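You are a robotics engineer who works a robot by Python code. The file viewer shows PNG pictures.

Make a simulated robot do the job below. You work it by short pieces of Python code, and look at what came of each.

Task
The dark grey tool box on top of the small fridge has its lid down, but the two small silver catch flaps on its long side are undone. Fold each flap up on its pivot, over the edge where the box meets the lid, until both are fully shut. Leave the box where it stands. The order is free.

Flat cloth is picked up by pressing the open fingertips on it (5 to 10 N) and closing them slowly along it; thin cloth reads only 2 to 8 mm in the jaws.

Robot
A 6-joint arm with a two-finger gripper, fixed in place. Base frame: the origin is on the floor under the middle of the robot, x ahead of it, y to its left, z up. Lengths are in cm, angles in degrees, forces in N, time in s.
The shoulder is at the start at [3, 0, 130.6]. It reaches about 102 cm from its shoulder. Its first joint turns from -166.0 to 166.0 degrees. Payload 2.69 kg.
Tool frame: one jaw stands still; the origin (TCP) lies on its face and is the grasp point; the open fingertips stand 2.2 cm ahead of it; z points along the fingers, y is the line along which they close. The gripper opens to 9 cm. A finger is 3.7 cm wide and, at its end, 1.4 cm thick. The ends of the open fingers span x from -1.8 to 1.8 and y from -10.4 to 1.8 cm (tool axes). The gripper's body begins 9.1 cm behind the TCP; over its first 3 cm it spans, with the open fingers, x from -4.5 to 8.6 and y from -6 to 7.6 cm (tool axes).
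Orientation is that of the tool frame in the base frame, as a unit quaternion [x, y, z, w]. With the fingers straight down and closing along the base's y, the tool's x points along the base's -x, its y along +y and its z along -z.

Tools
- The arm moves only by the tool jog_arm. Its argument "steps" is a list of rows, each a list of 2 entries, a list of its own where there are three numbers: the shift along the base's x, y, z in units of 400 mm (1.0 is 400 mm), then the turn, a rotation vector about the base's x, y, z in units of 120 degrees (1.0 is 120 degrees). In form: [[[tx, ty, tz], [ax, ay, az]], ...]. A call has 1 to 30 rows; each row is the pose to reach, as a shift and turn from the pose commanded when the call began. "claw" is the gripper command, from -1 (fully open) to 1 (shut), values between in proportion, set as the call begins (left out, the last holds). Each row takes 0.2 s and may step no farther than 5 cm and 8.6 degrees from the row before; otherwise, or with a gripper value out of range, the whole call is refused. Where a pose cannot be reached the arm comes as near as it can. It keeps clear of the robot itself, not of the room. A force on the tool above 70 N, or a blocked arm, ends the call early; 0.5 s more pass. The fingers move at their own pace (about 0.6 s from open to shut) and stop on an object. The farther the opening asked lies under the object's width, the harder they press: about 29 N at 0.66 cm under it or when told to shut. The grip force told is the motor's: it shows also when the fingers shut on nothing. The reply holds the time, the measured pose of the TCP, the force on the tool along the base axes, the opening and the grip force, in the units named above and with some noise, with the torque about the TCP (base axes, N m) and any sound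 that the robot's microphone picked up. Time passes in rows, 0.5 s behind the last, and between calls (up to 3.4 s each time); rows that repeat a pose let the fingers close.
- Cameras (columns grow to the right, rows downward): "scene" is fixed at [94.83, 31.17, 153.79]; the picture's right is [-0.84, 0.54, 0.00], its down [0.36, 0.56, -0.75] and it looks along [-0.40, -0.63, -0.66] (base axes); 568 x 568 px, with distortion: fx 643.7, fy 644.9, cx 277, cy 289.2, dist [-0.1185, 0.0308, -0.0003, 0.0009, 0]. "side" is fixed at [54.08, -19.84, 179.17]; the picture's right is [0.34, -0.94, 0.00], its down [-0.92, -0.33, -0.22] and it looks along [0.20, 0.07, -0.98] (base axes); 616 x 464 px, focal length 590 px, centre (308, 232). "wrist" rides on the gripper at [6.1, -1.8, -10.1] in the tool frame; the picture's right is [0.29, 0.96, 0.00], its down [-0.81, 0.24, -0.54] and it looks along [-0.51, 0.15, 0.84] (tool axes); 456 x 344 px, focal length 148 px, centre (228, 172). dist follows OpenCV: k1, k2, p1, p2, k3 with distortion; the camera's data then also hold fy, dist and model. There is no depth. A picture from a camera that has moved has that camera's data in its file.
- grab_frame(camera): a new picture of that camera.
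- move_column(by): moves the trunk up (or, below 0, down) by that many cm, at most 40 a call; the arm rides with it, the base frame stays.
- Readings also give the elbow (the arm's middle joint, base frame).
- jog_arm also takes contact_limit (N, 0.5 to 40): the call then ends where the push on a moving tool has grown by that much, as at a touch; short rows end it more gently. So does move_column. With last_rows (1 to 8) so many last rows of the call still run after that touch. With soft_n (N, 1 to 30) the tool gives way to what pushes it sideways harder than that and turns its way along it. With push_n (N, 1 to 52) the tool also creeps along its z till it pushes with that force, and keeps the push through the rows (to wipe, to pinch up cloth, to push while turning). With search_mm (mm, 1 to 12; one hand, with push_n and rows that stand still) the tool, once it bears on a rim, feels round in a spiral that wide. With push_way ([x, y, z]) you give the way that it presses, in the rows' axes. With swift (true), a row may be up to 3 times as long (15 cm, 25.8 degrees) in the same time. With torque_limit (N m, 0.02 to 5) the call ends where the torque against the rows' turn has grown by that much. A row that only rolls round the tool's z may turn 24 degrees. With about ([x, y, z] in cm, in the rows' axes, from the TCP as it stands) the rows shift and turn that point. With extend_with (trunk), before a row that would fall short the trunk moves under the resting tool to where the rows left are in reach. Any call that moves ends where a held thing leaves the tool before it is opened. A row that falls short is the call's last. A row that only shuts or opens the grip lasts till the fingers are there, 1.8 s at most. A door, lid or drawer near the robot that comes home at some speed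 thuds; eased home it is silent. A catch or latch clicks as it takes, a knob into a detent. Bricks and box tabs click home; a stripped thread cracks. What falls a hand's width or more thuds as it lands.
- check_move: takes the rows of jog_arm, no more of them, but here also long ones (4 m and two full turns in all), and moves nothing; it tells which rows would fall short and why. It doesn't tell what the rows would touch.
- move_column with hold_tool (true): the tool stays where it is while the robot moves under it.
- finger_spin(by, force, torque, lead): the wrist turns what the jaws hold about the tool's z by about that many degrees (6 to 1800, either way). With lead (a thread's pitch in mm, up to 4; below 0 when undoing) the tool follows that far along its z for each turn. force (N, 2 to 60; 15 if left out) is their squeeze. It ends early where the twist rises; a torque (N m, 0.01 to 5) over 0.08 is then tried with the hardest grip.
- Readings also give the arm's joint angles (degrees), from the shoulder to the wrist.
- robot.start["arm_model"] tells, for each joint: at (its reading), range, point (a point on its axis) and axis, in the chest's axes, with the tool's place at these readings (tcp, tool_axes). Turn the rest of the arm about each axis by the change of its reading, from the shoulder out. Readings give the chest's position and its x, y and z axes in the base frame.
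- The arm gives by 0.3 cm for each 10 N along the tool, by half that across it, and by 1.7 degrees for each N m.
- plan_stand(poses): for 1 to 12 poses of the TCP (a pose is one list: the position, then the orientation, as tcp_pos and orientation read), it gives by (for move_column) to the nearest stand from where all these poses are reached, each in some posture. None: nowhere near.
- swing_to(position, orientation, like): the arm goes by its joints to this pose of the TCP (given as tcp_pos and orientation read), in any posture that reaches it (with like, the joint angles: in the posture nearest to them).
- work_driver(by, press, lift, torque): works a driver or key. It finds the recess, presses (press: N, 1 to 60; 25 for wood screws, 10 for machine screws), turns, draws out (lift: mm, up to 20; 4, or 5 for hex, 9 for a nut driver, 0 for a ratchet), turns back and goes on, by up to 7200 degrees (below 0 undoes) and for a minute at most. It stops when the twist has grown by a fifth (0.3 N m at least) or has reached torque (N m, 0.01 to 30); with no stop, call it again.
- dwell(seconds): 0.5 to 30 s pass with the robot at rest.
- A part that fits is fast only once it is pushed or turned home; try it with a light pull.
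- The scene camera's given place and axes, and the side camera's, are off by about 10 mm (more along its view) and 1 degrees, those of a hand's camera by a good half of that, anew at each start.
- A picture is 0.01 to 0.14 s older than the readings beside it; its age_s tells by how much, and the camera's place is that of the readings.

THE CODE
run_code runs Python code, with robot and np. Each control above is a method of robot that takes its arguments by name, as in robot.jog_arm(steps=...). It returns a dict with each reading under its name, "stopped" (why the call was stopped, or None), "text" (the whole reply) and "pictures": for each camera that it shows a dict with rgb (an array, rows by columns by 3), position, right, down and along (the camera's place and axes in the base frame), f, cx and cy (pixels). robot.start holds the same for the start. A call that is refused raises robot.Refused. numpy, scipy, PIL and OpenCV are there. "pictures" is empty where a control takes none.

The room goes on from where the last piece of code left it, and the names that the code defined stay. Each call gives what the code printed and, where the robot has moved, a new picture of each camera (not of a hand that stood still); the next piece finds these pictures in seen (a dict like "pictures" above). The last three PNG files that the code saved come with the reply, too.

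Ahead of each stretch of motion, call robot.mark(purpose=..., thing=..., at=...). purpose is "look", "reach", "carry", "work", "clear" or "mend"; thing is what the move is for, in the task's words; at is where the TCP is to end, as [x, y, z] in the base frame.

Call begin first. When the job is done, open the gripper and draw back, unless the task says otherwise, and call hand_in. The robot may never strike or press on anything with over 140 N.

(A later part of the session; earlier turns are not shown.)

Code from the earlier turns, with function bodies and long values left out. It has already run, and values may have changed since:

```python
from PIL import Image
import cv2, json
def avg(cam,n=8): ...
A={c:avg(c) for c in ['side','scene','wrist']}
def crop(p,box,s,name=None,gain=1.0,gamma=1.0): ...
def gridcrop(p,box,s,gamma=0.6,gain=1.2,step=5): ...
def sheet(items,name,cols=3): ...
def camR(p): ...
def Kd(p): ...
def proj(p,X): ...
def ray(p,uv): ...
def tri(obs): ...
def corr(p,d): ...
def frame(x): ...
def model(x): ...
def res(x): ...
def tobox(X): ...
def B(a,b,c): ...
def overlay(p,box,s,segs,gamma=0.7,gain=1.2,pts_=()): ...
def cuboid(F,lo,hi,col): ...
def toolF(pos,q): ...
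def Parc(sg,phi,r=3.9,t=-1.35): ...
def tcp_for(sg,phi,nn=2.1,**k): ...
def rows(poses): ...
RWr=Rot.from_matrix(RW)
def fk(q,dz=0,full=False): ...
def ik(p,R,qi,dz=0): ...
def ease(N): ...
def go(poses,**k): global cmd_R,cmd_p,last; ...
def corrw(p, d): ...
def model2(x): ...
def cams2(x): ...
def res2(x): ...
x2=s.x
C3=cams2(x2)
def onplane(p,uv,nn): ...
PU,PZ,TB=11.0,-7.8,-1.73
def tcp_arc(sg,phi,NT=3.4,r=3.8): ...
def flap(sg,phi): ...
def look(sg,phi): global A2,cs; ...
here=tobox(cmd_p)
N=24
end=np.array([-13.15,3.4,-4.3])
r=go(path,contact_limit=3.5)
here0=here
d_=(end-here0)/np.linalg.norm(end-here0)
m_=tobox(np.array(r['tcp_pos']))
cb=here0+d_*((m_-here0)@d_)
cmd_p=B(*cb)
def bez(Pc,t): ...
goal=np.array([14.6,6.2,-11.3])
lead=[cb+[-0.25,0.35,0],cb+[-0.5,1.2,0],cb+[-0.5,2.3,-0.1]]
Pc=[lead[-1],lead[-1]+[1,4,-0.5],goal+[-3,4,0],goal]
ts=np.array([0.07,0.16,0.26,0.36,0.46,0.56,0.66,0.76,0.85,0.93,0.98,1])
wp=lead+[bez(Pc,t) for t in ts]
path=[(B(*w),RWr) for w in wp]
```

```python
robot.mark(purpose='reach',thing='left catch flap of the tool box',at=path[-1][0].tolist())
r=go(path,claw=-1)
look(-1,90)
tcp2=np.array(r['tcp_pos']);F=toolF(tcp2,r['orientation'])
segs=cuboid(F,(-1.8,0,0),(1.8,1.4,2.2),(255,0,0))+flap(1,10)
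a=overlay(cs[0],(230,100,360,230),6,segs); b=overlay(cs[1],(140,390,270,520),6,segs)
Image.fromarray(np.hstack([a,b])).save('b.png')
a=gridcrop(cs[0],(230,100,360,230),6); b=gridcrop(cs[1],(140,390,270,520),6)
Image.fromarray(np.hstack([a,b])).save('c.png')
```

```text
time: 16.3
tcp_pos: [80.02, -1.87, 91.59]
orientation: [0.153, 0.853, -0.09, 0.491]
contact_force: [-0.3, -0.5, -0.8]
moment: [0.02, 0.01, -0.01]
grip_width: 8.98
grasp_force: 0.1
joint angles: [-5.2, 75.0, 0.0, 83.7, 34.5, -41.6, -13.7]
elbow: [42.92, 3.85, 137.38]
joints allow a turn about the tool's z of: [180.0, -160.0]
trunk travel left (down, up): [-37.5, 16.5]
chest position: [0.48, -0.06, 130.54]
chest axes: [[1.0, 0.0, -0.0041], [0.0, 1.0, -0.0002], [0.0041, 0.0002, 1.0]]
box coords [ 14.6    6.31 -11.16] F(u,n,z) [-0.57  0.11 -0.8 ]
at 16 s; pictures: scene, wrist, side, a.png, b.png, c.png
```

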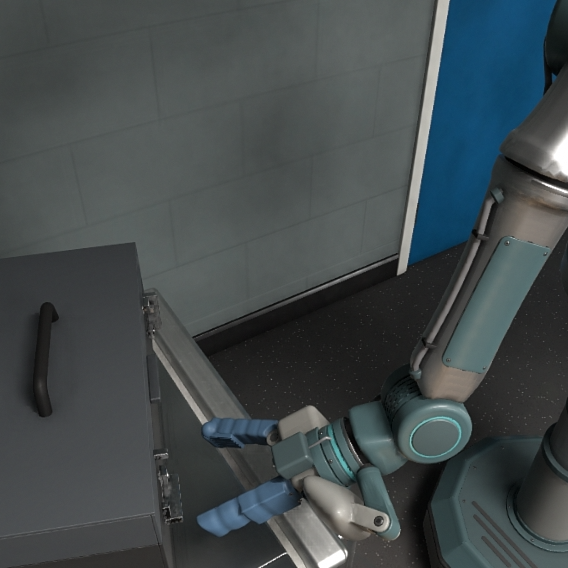

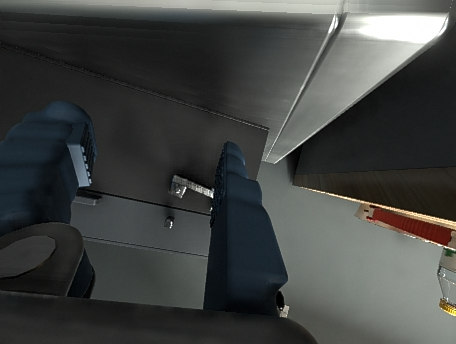

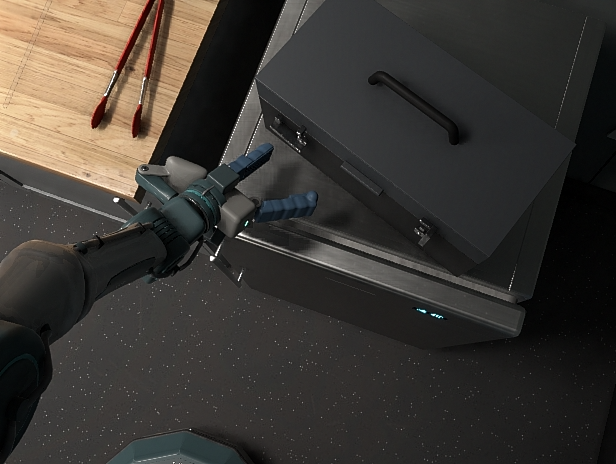

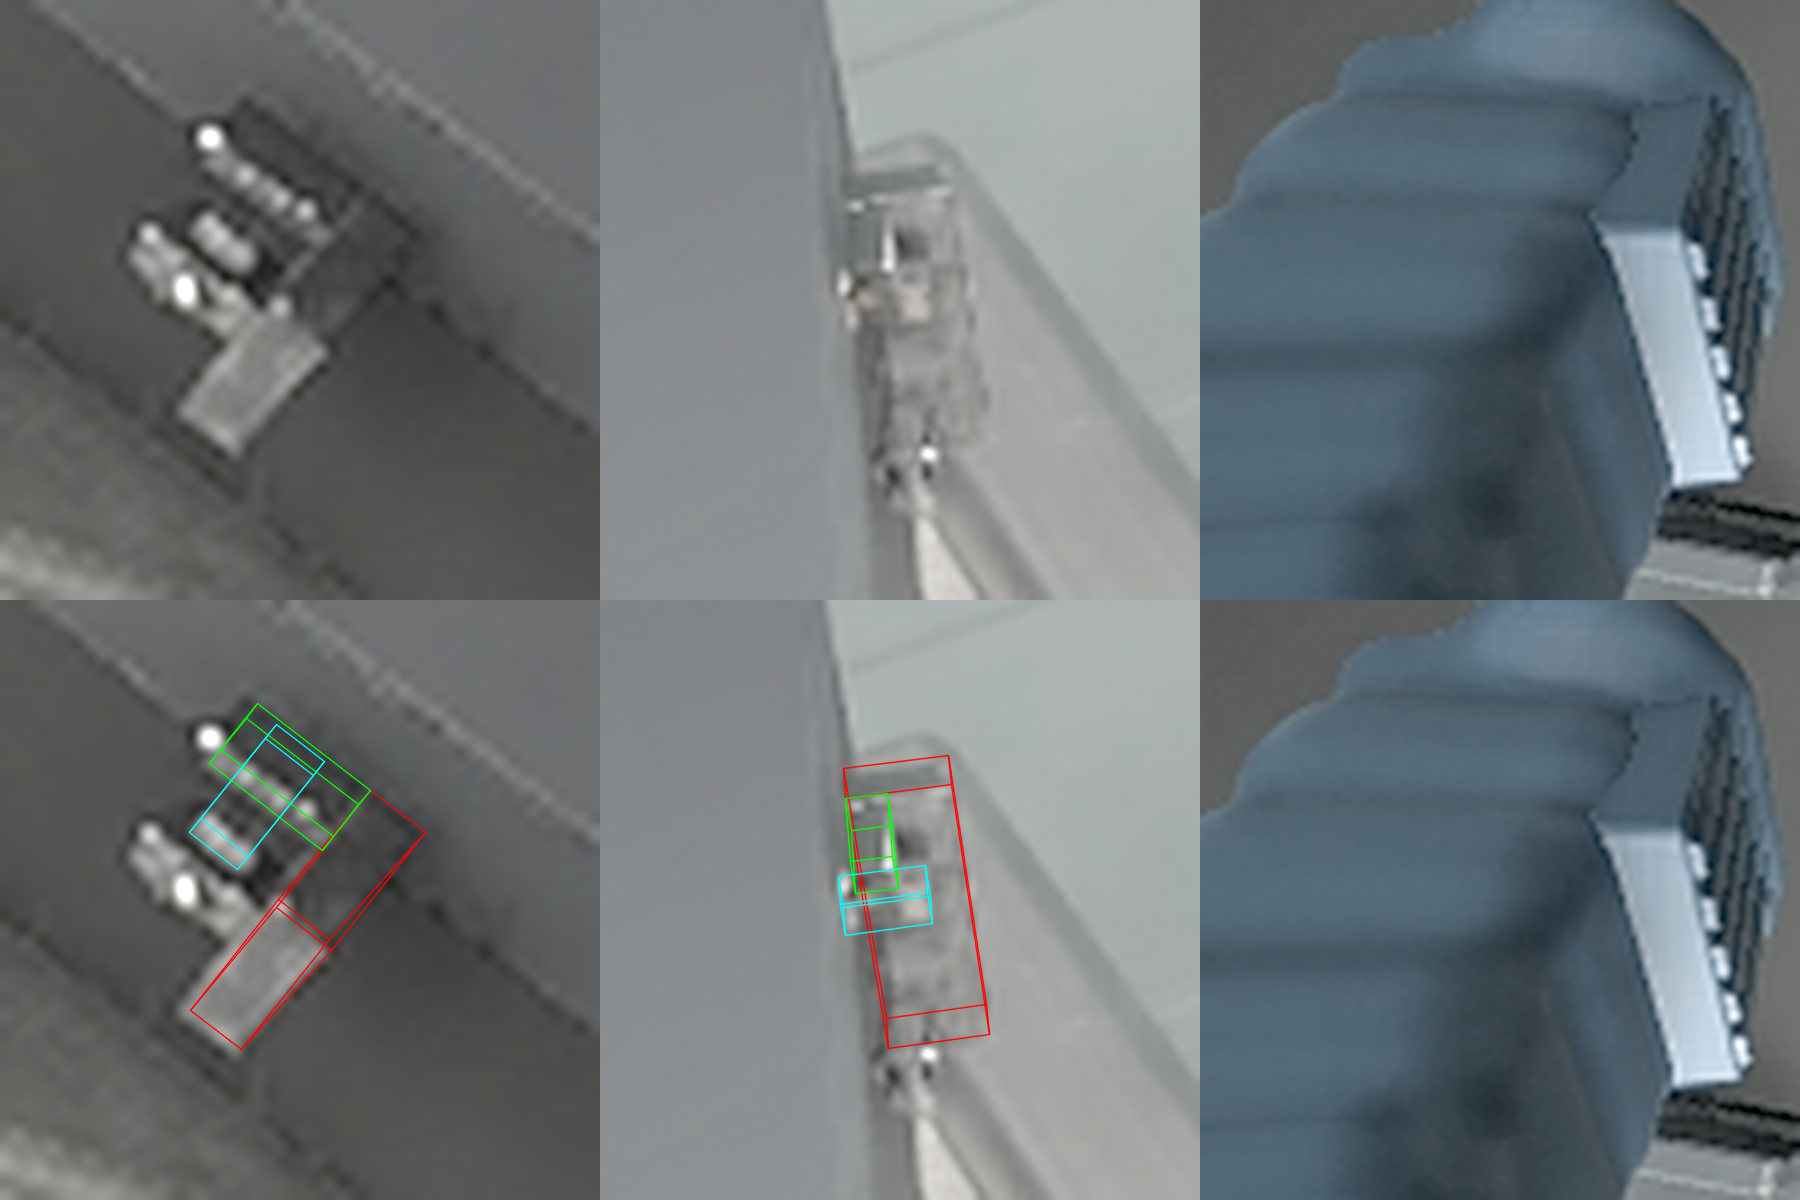

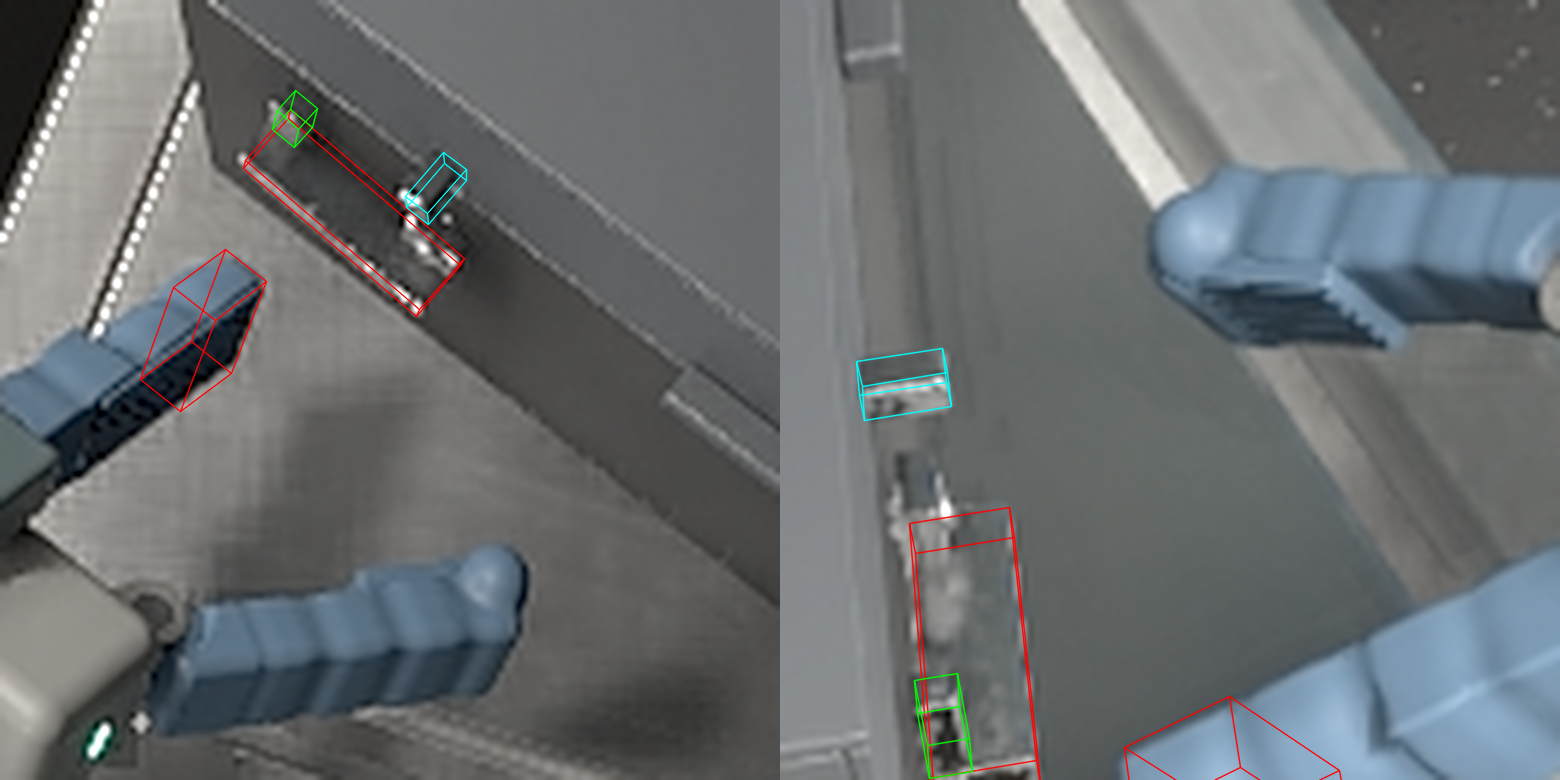

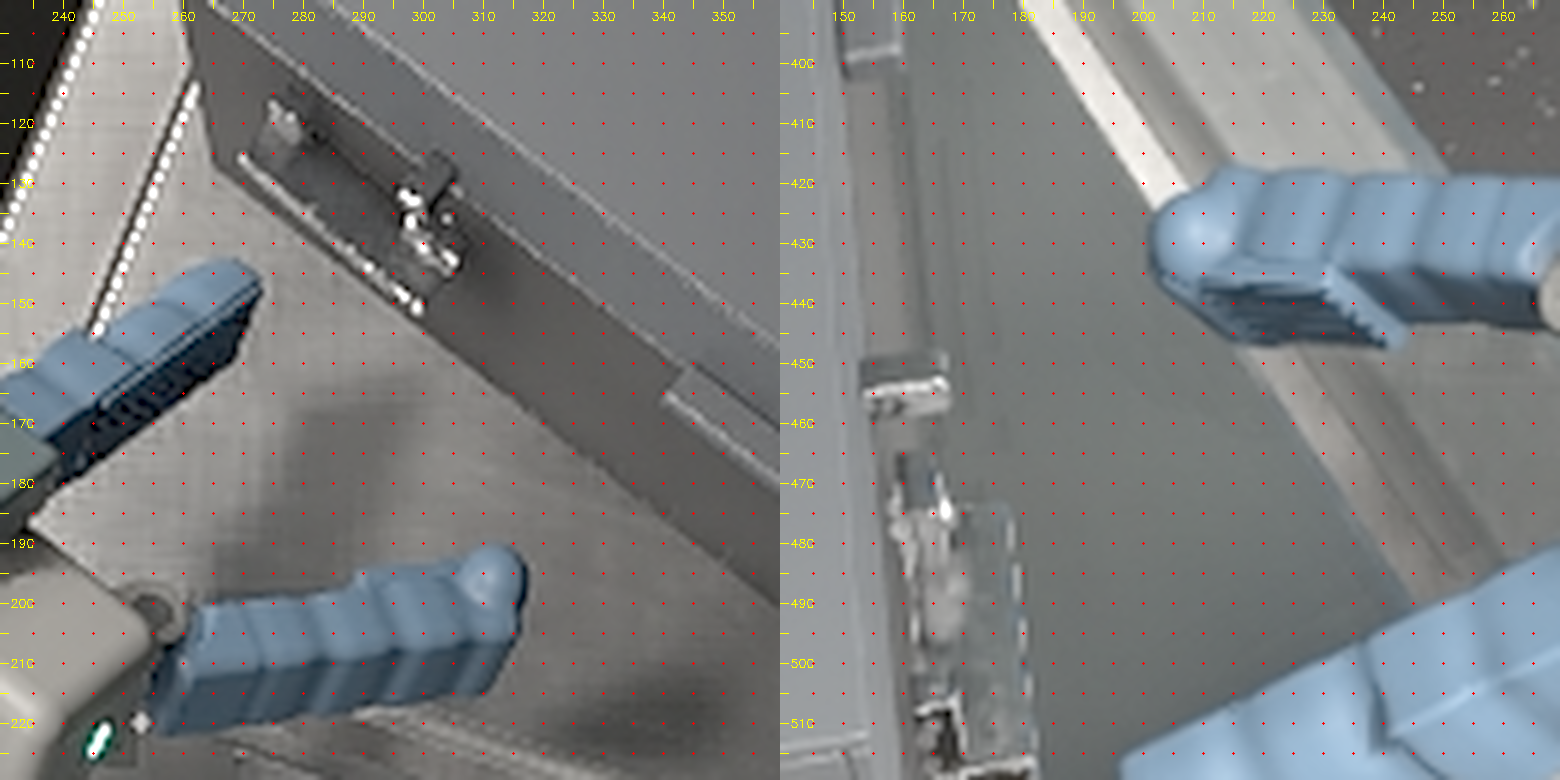

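```python
X,e=tri([(cs[0],(311.3,196)),(cs[1],(208.5,429))]);print('thumb ball',tobox(X),e)
here=tobox(cmd_p); st=tcp_arc(1,0)
wp=[here+(st-here)*np.array([f,f,f*f]) for f in (0.17,0.45,0.73,0.94)]
wp+=[tcp_arc(1,ph) for ph in (3,10,17,24,31,38,45,52,59,65,70,75,79,82)]
a=wp[-1]; end=np.array([12.25,3.4,-4.75])
wp+=[a+(end-a)*(i+1)/12 for i in range(12)]
print(len(wp),a)
path=[(B(*w),RWr) for w in wp]
ck=robot.check_move(steps=rows(path))['text'];print(ck)
assert 'every row' in ck
robot.mark(purpose='work',thing='left catch flap of the tool box',at=B(12.73,3.4,-4.9).tolist())
r=go(path,contact_limit=4)
look(1,90)
```

```text
thumb ball [ 4.76  6.18 -9.56] [array([ 0.4, -0.3]), array([0.7, 0.1])]
30 [13.28  3.4  -5.17]
every row is in reach
time: 22.8
tcp_pos: [81.93, -4.6, 97.94]
orientation: [0.153, 0.853, -0.09, 0.491]
contact_force: [0.2, 1.1, -0.2]
moment: [0.03, 0.05, 0.01]
grip_width: 8.98
grasp_force: 0.1
joint angles: [-2.4, 68.2, 0.0, 85.5, 34.3, -36.7, -16.8]
elbow: [42.09, 2.0, 142.01]
joints allow a turn about the tool's z of: [190.0, -150.0]
trunk travel left (down, up): [-37.5, 16.5]
chest position: [0.49, -0.07, 130.54]
chest axes: [[1.0, -0.0002, -0.0042], [0.0002, 1.0, -0.0002], [0.0042, 0.0002, 1.0]]
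stopped in row 28: the force on the tool changed by as much as was asked; the commanded pose now lies on the row's line, as far along as the tool got
box coords [12.7   3.58 -4.81] F(u,n,z) [ 1.1   0.19 -0.2 ]
at 23 s; pictures: scene, wrist, side, a.png
```

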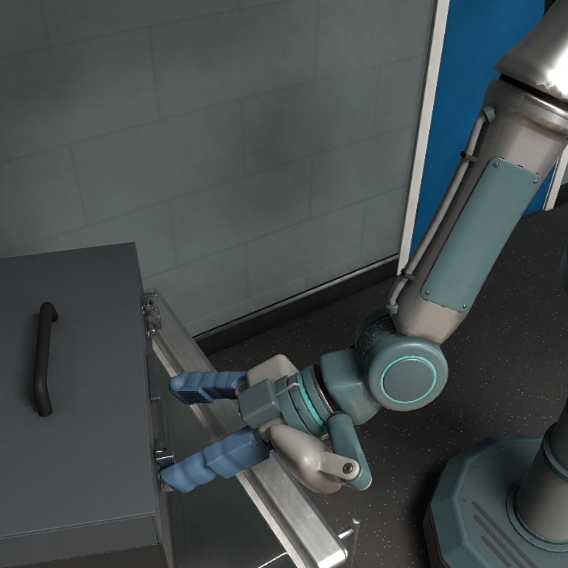

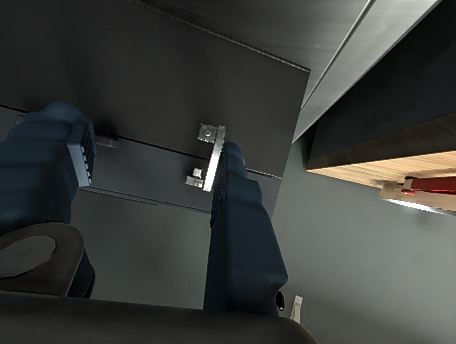

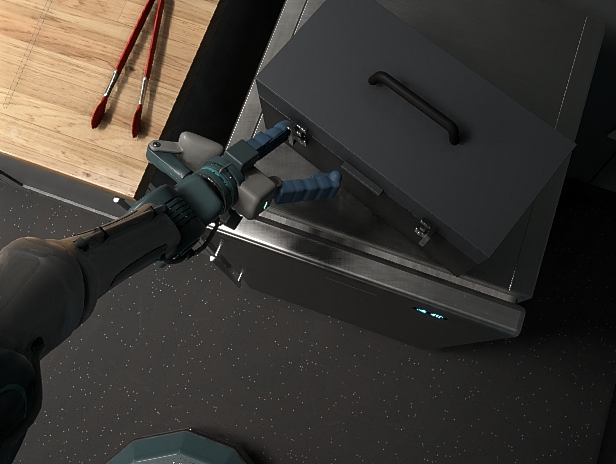

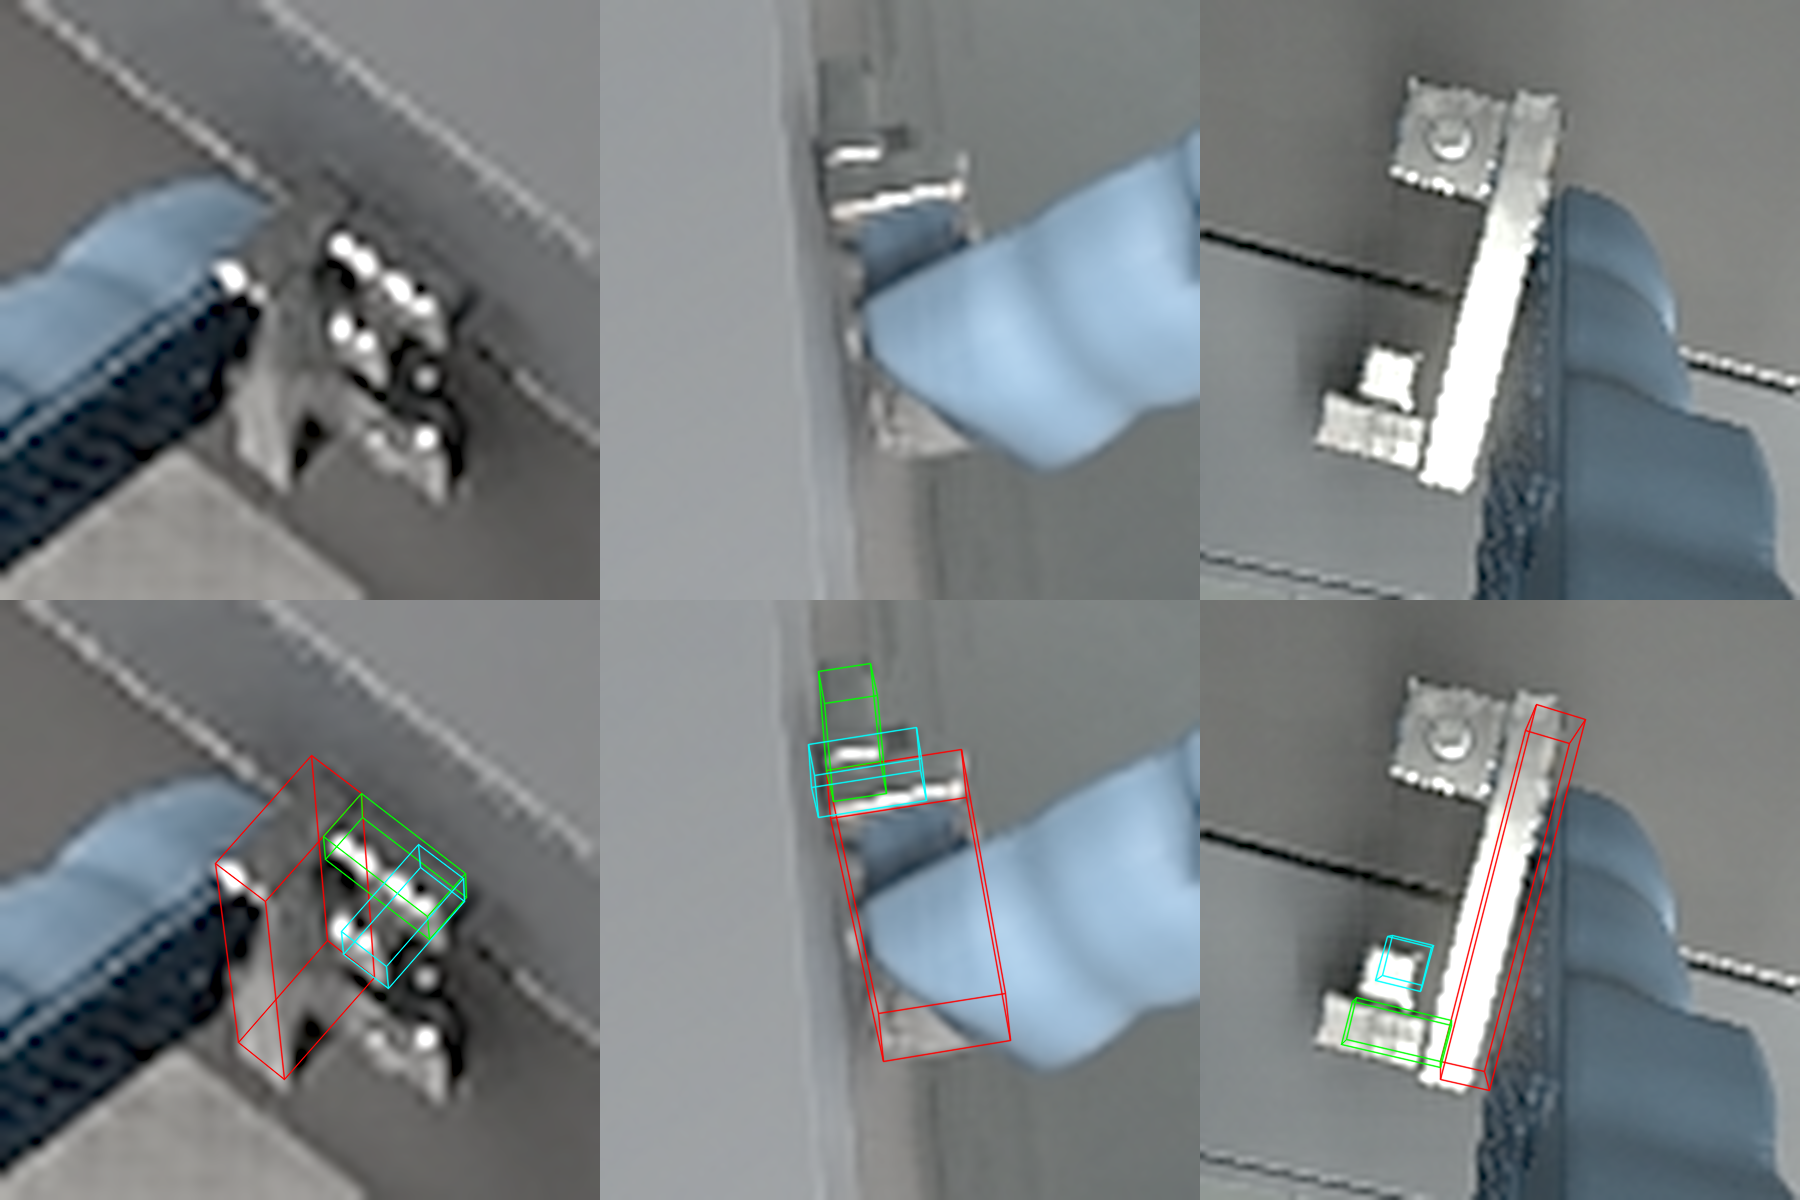

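```python
cb=tobox(np.array(r['tcp_pos'])); cmd_p=B(*cb); cmd_R=RWr
wp=[cb+np.array(d) for d in ([0.3,0.15,0],[0.6,0.9,0.1],[0.7,2.4,0.5],[0.6,4.6,1.5],[0.3,7.2,3.0],[-0.1,9.6,4.5],[-0.5,11.5,5.8],[-0.8,12.6,6.6],[-0.9,13,6.9])]
path=[(B(*w),RWr) for w in wp]
ck=robot.check_move(steps=rows(path))['text'];print(ck)
assert 'every row' in ck
robot.mark(purpose='clear',thing='left catch flap of the tool box',at=path[-1][0].tolist())
r=go(path)
look(1,90); Image.open('a.png').save('b.png')
look(-1,90)
d=np.abs(A2['side']['rgb']-A['side']['rgb']).mean(2)
Image.fromarray(np.hstack([crop(A2['side'],(230,0,600,300),2,gamma=0.6),np.repeat(cv2.resize(np.clip(d[0:300,230:600]*6,0,255).astype(np.uint8),None,fx=2,fy=2)[...,None],3,2)])).save('c.png')
```

```text
every row is in reach
time: 25.0
tcp_pos: [69.44, -1.01, 104.95]
orientation: [0.153, 0.853, -0.09, 0.491]
contact_force: [-0.2, 0.9, -0.5]
moment: [0.01, -0.02, -0.03]
grip_width: 8.98
grasp_force: 0.0
joint angles: [-7.4, 52.0, 0.0, 114.2, 33.0, -48.1, -8.7]
elbow: [37.13, 4.44, 152.34]
joints allow a turn about the tool's z of: [180.0, -160.0]
trunk travel left (down, up): [-37.5, 16.5]
chest position: [0.46, 0.06, 130.58]
chest axes: [[1.0, 0.0, -0.0036], [0.0, 1.0, -0.0003], [0.0036, 0.0003, 1.0]]
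box coords [11.76 16.54  2.2 ] F(u,n,z) [ 0.78  0.5  -0.5 ]
at 25 s; pictures: scene, wrist, side, b.png, a.png, c.png
```

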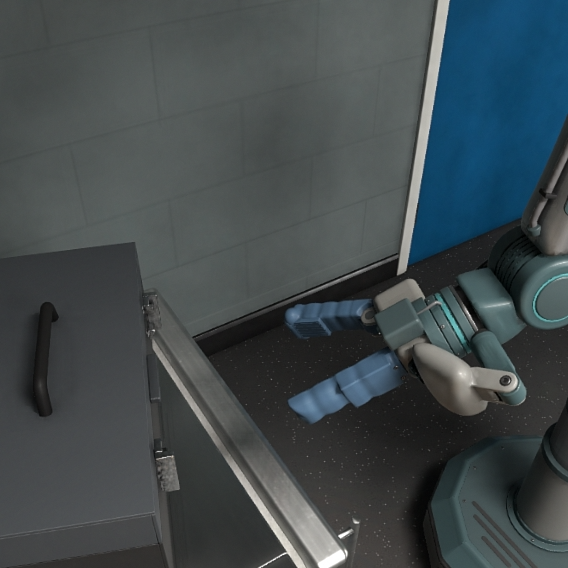

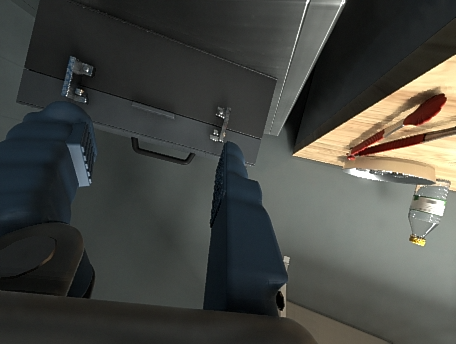

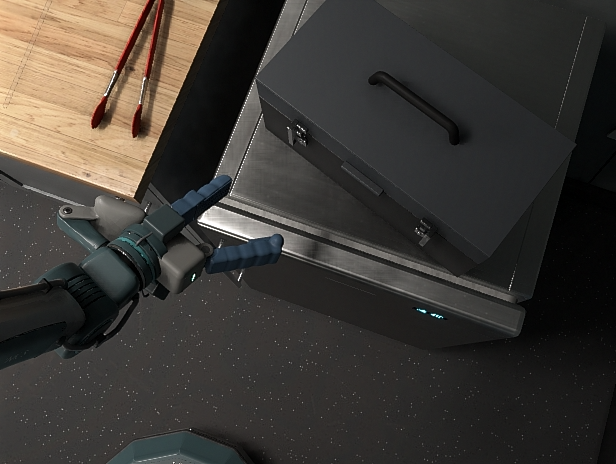

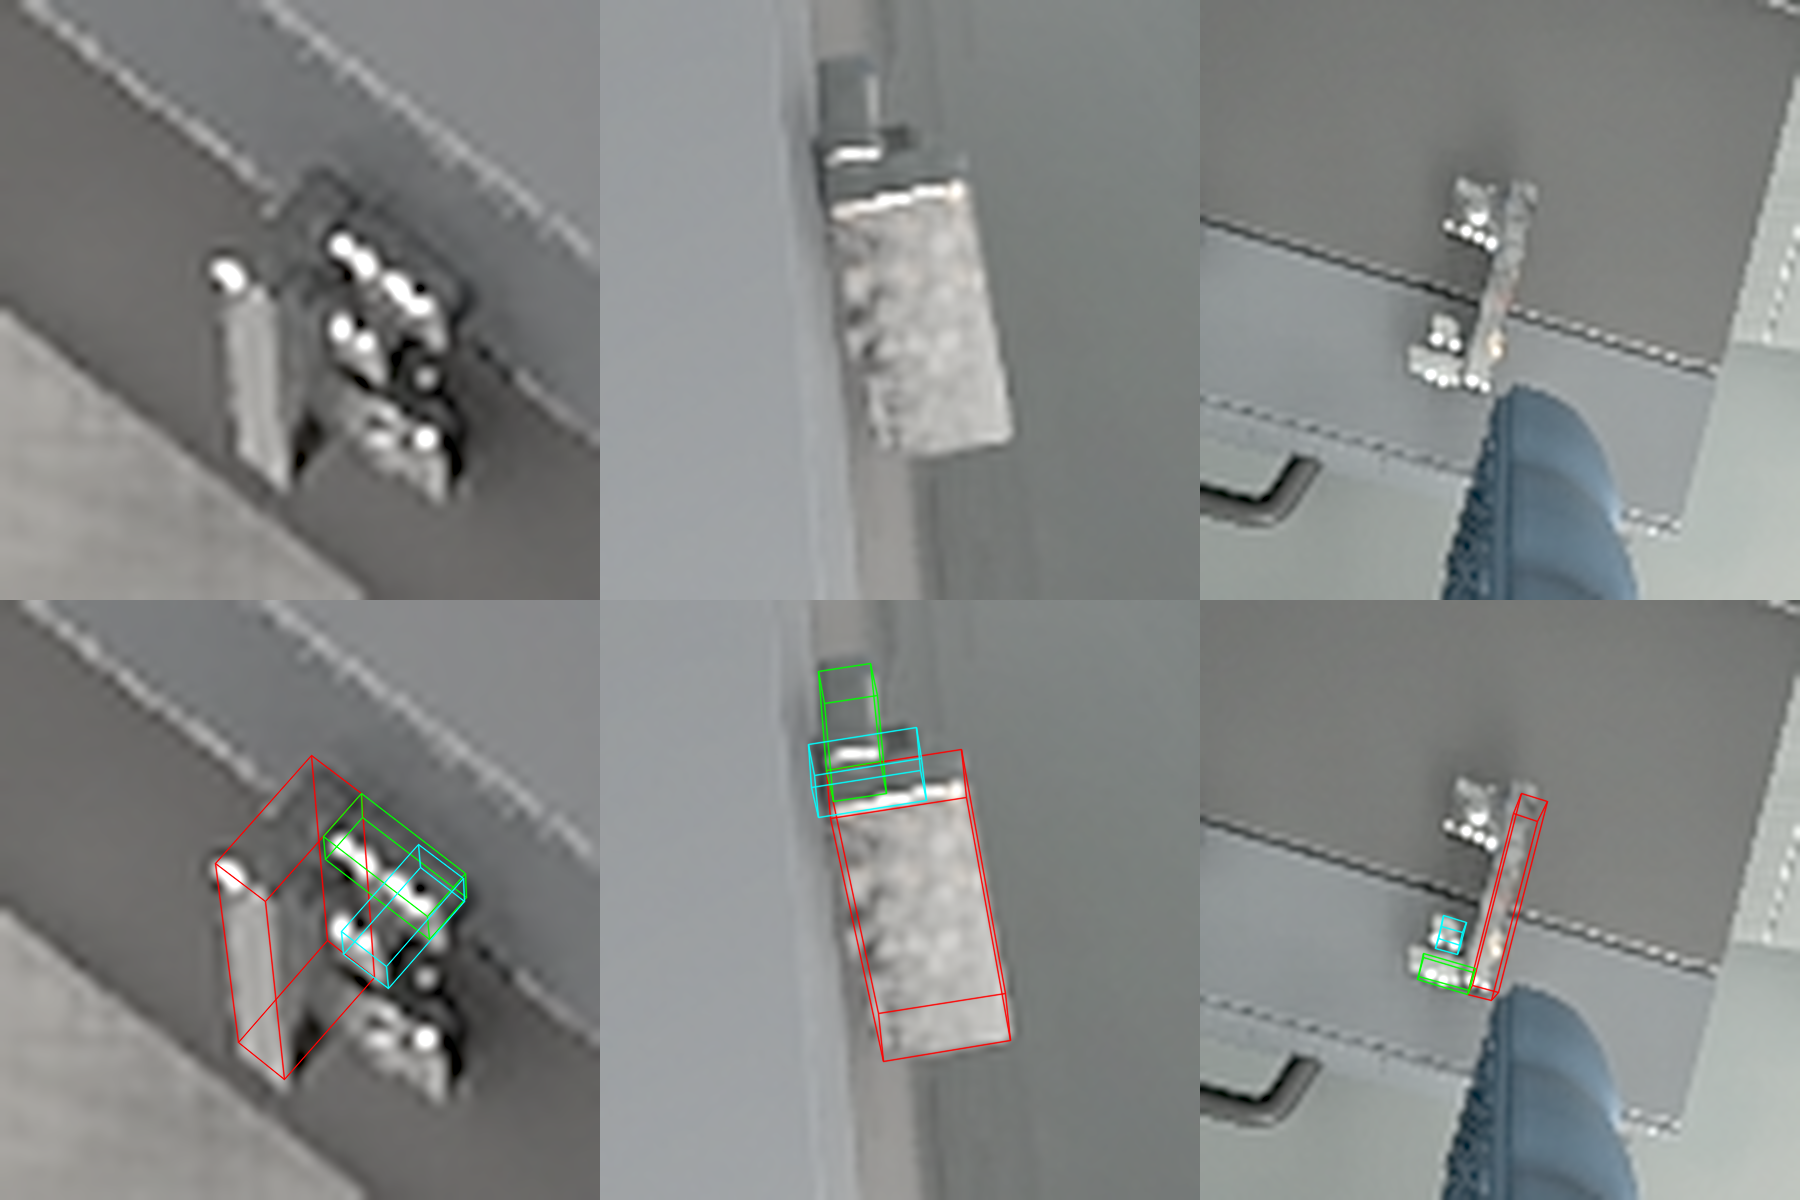

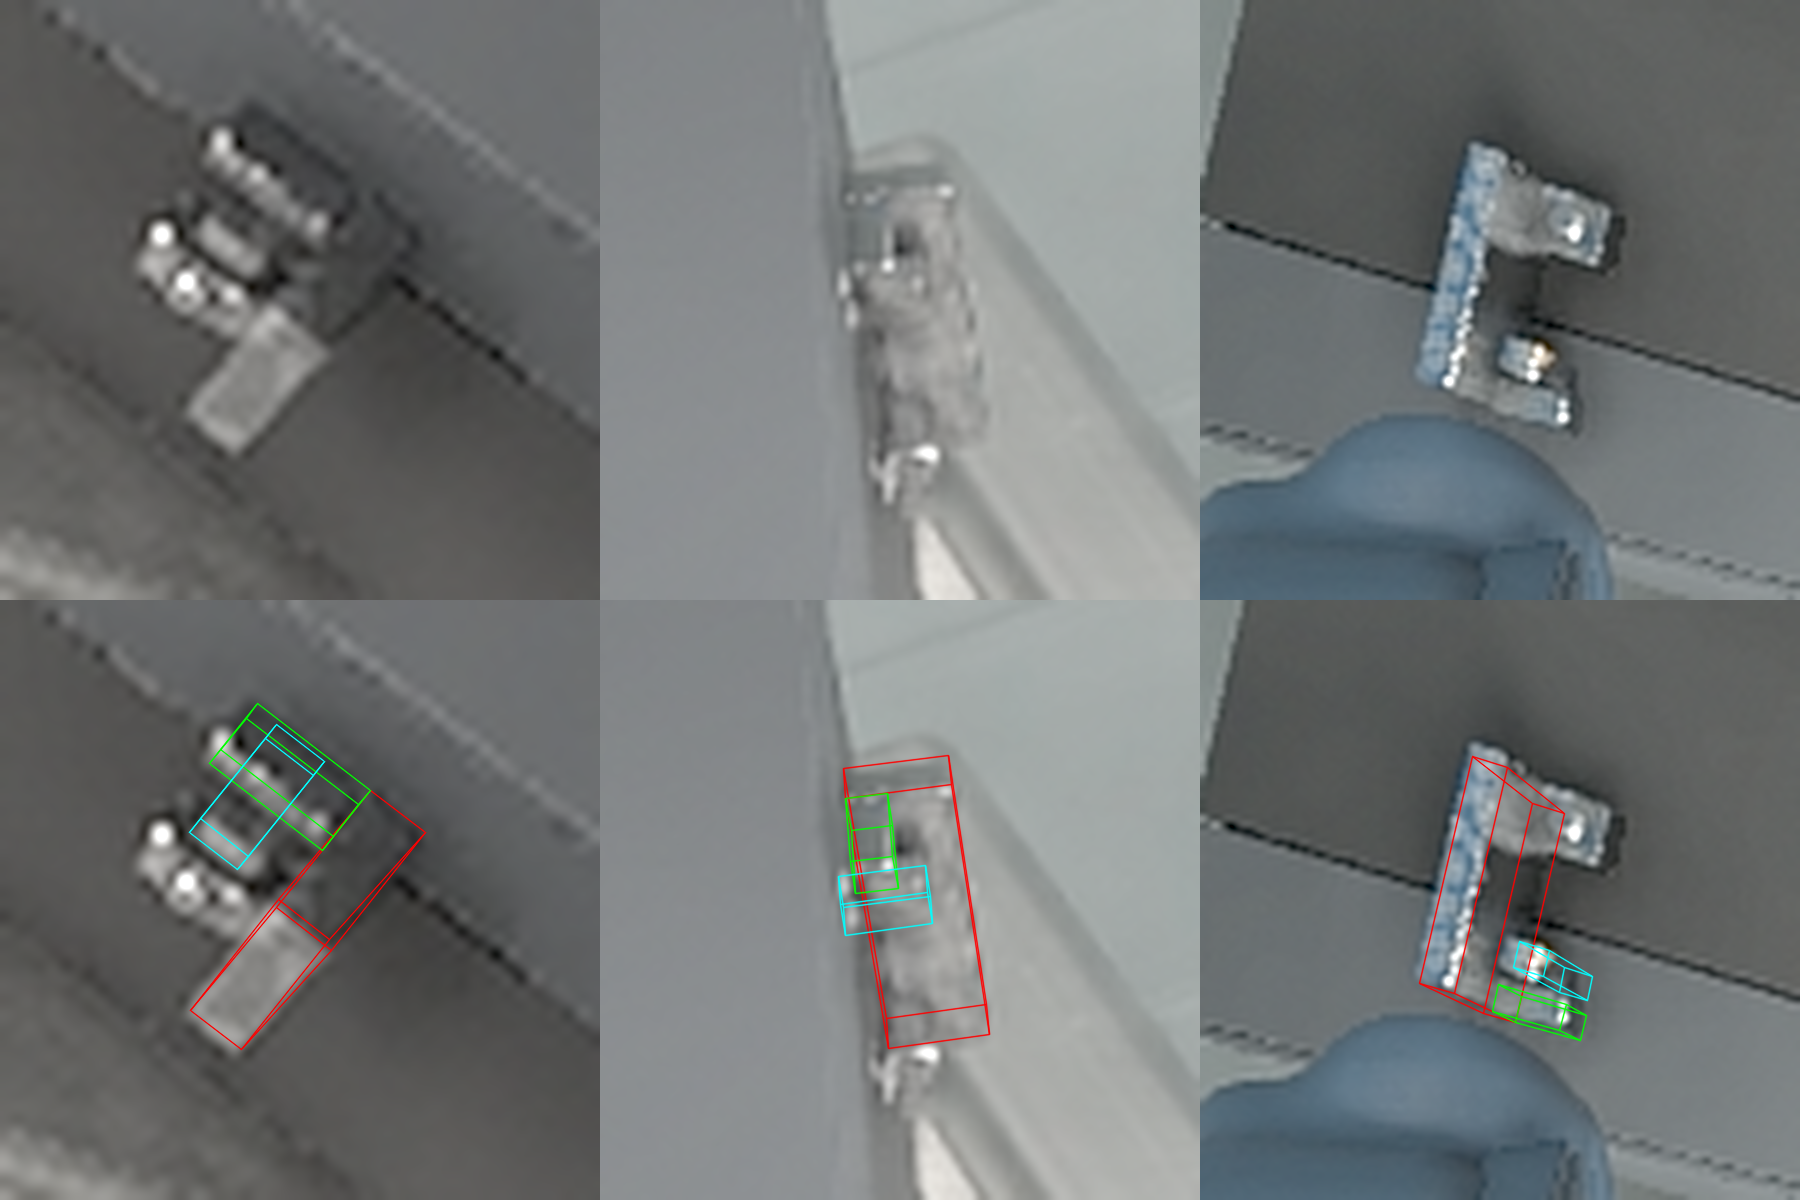

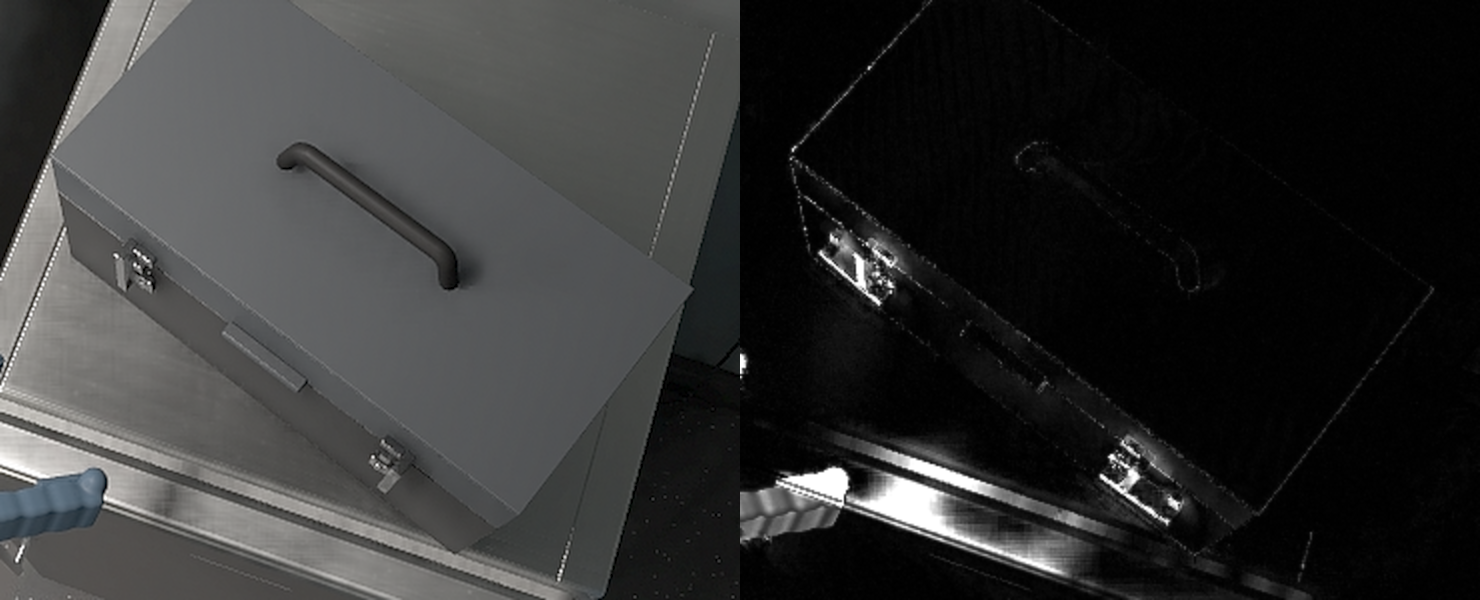

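Request:
hand_in()

```text
Handed in.
```

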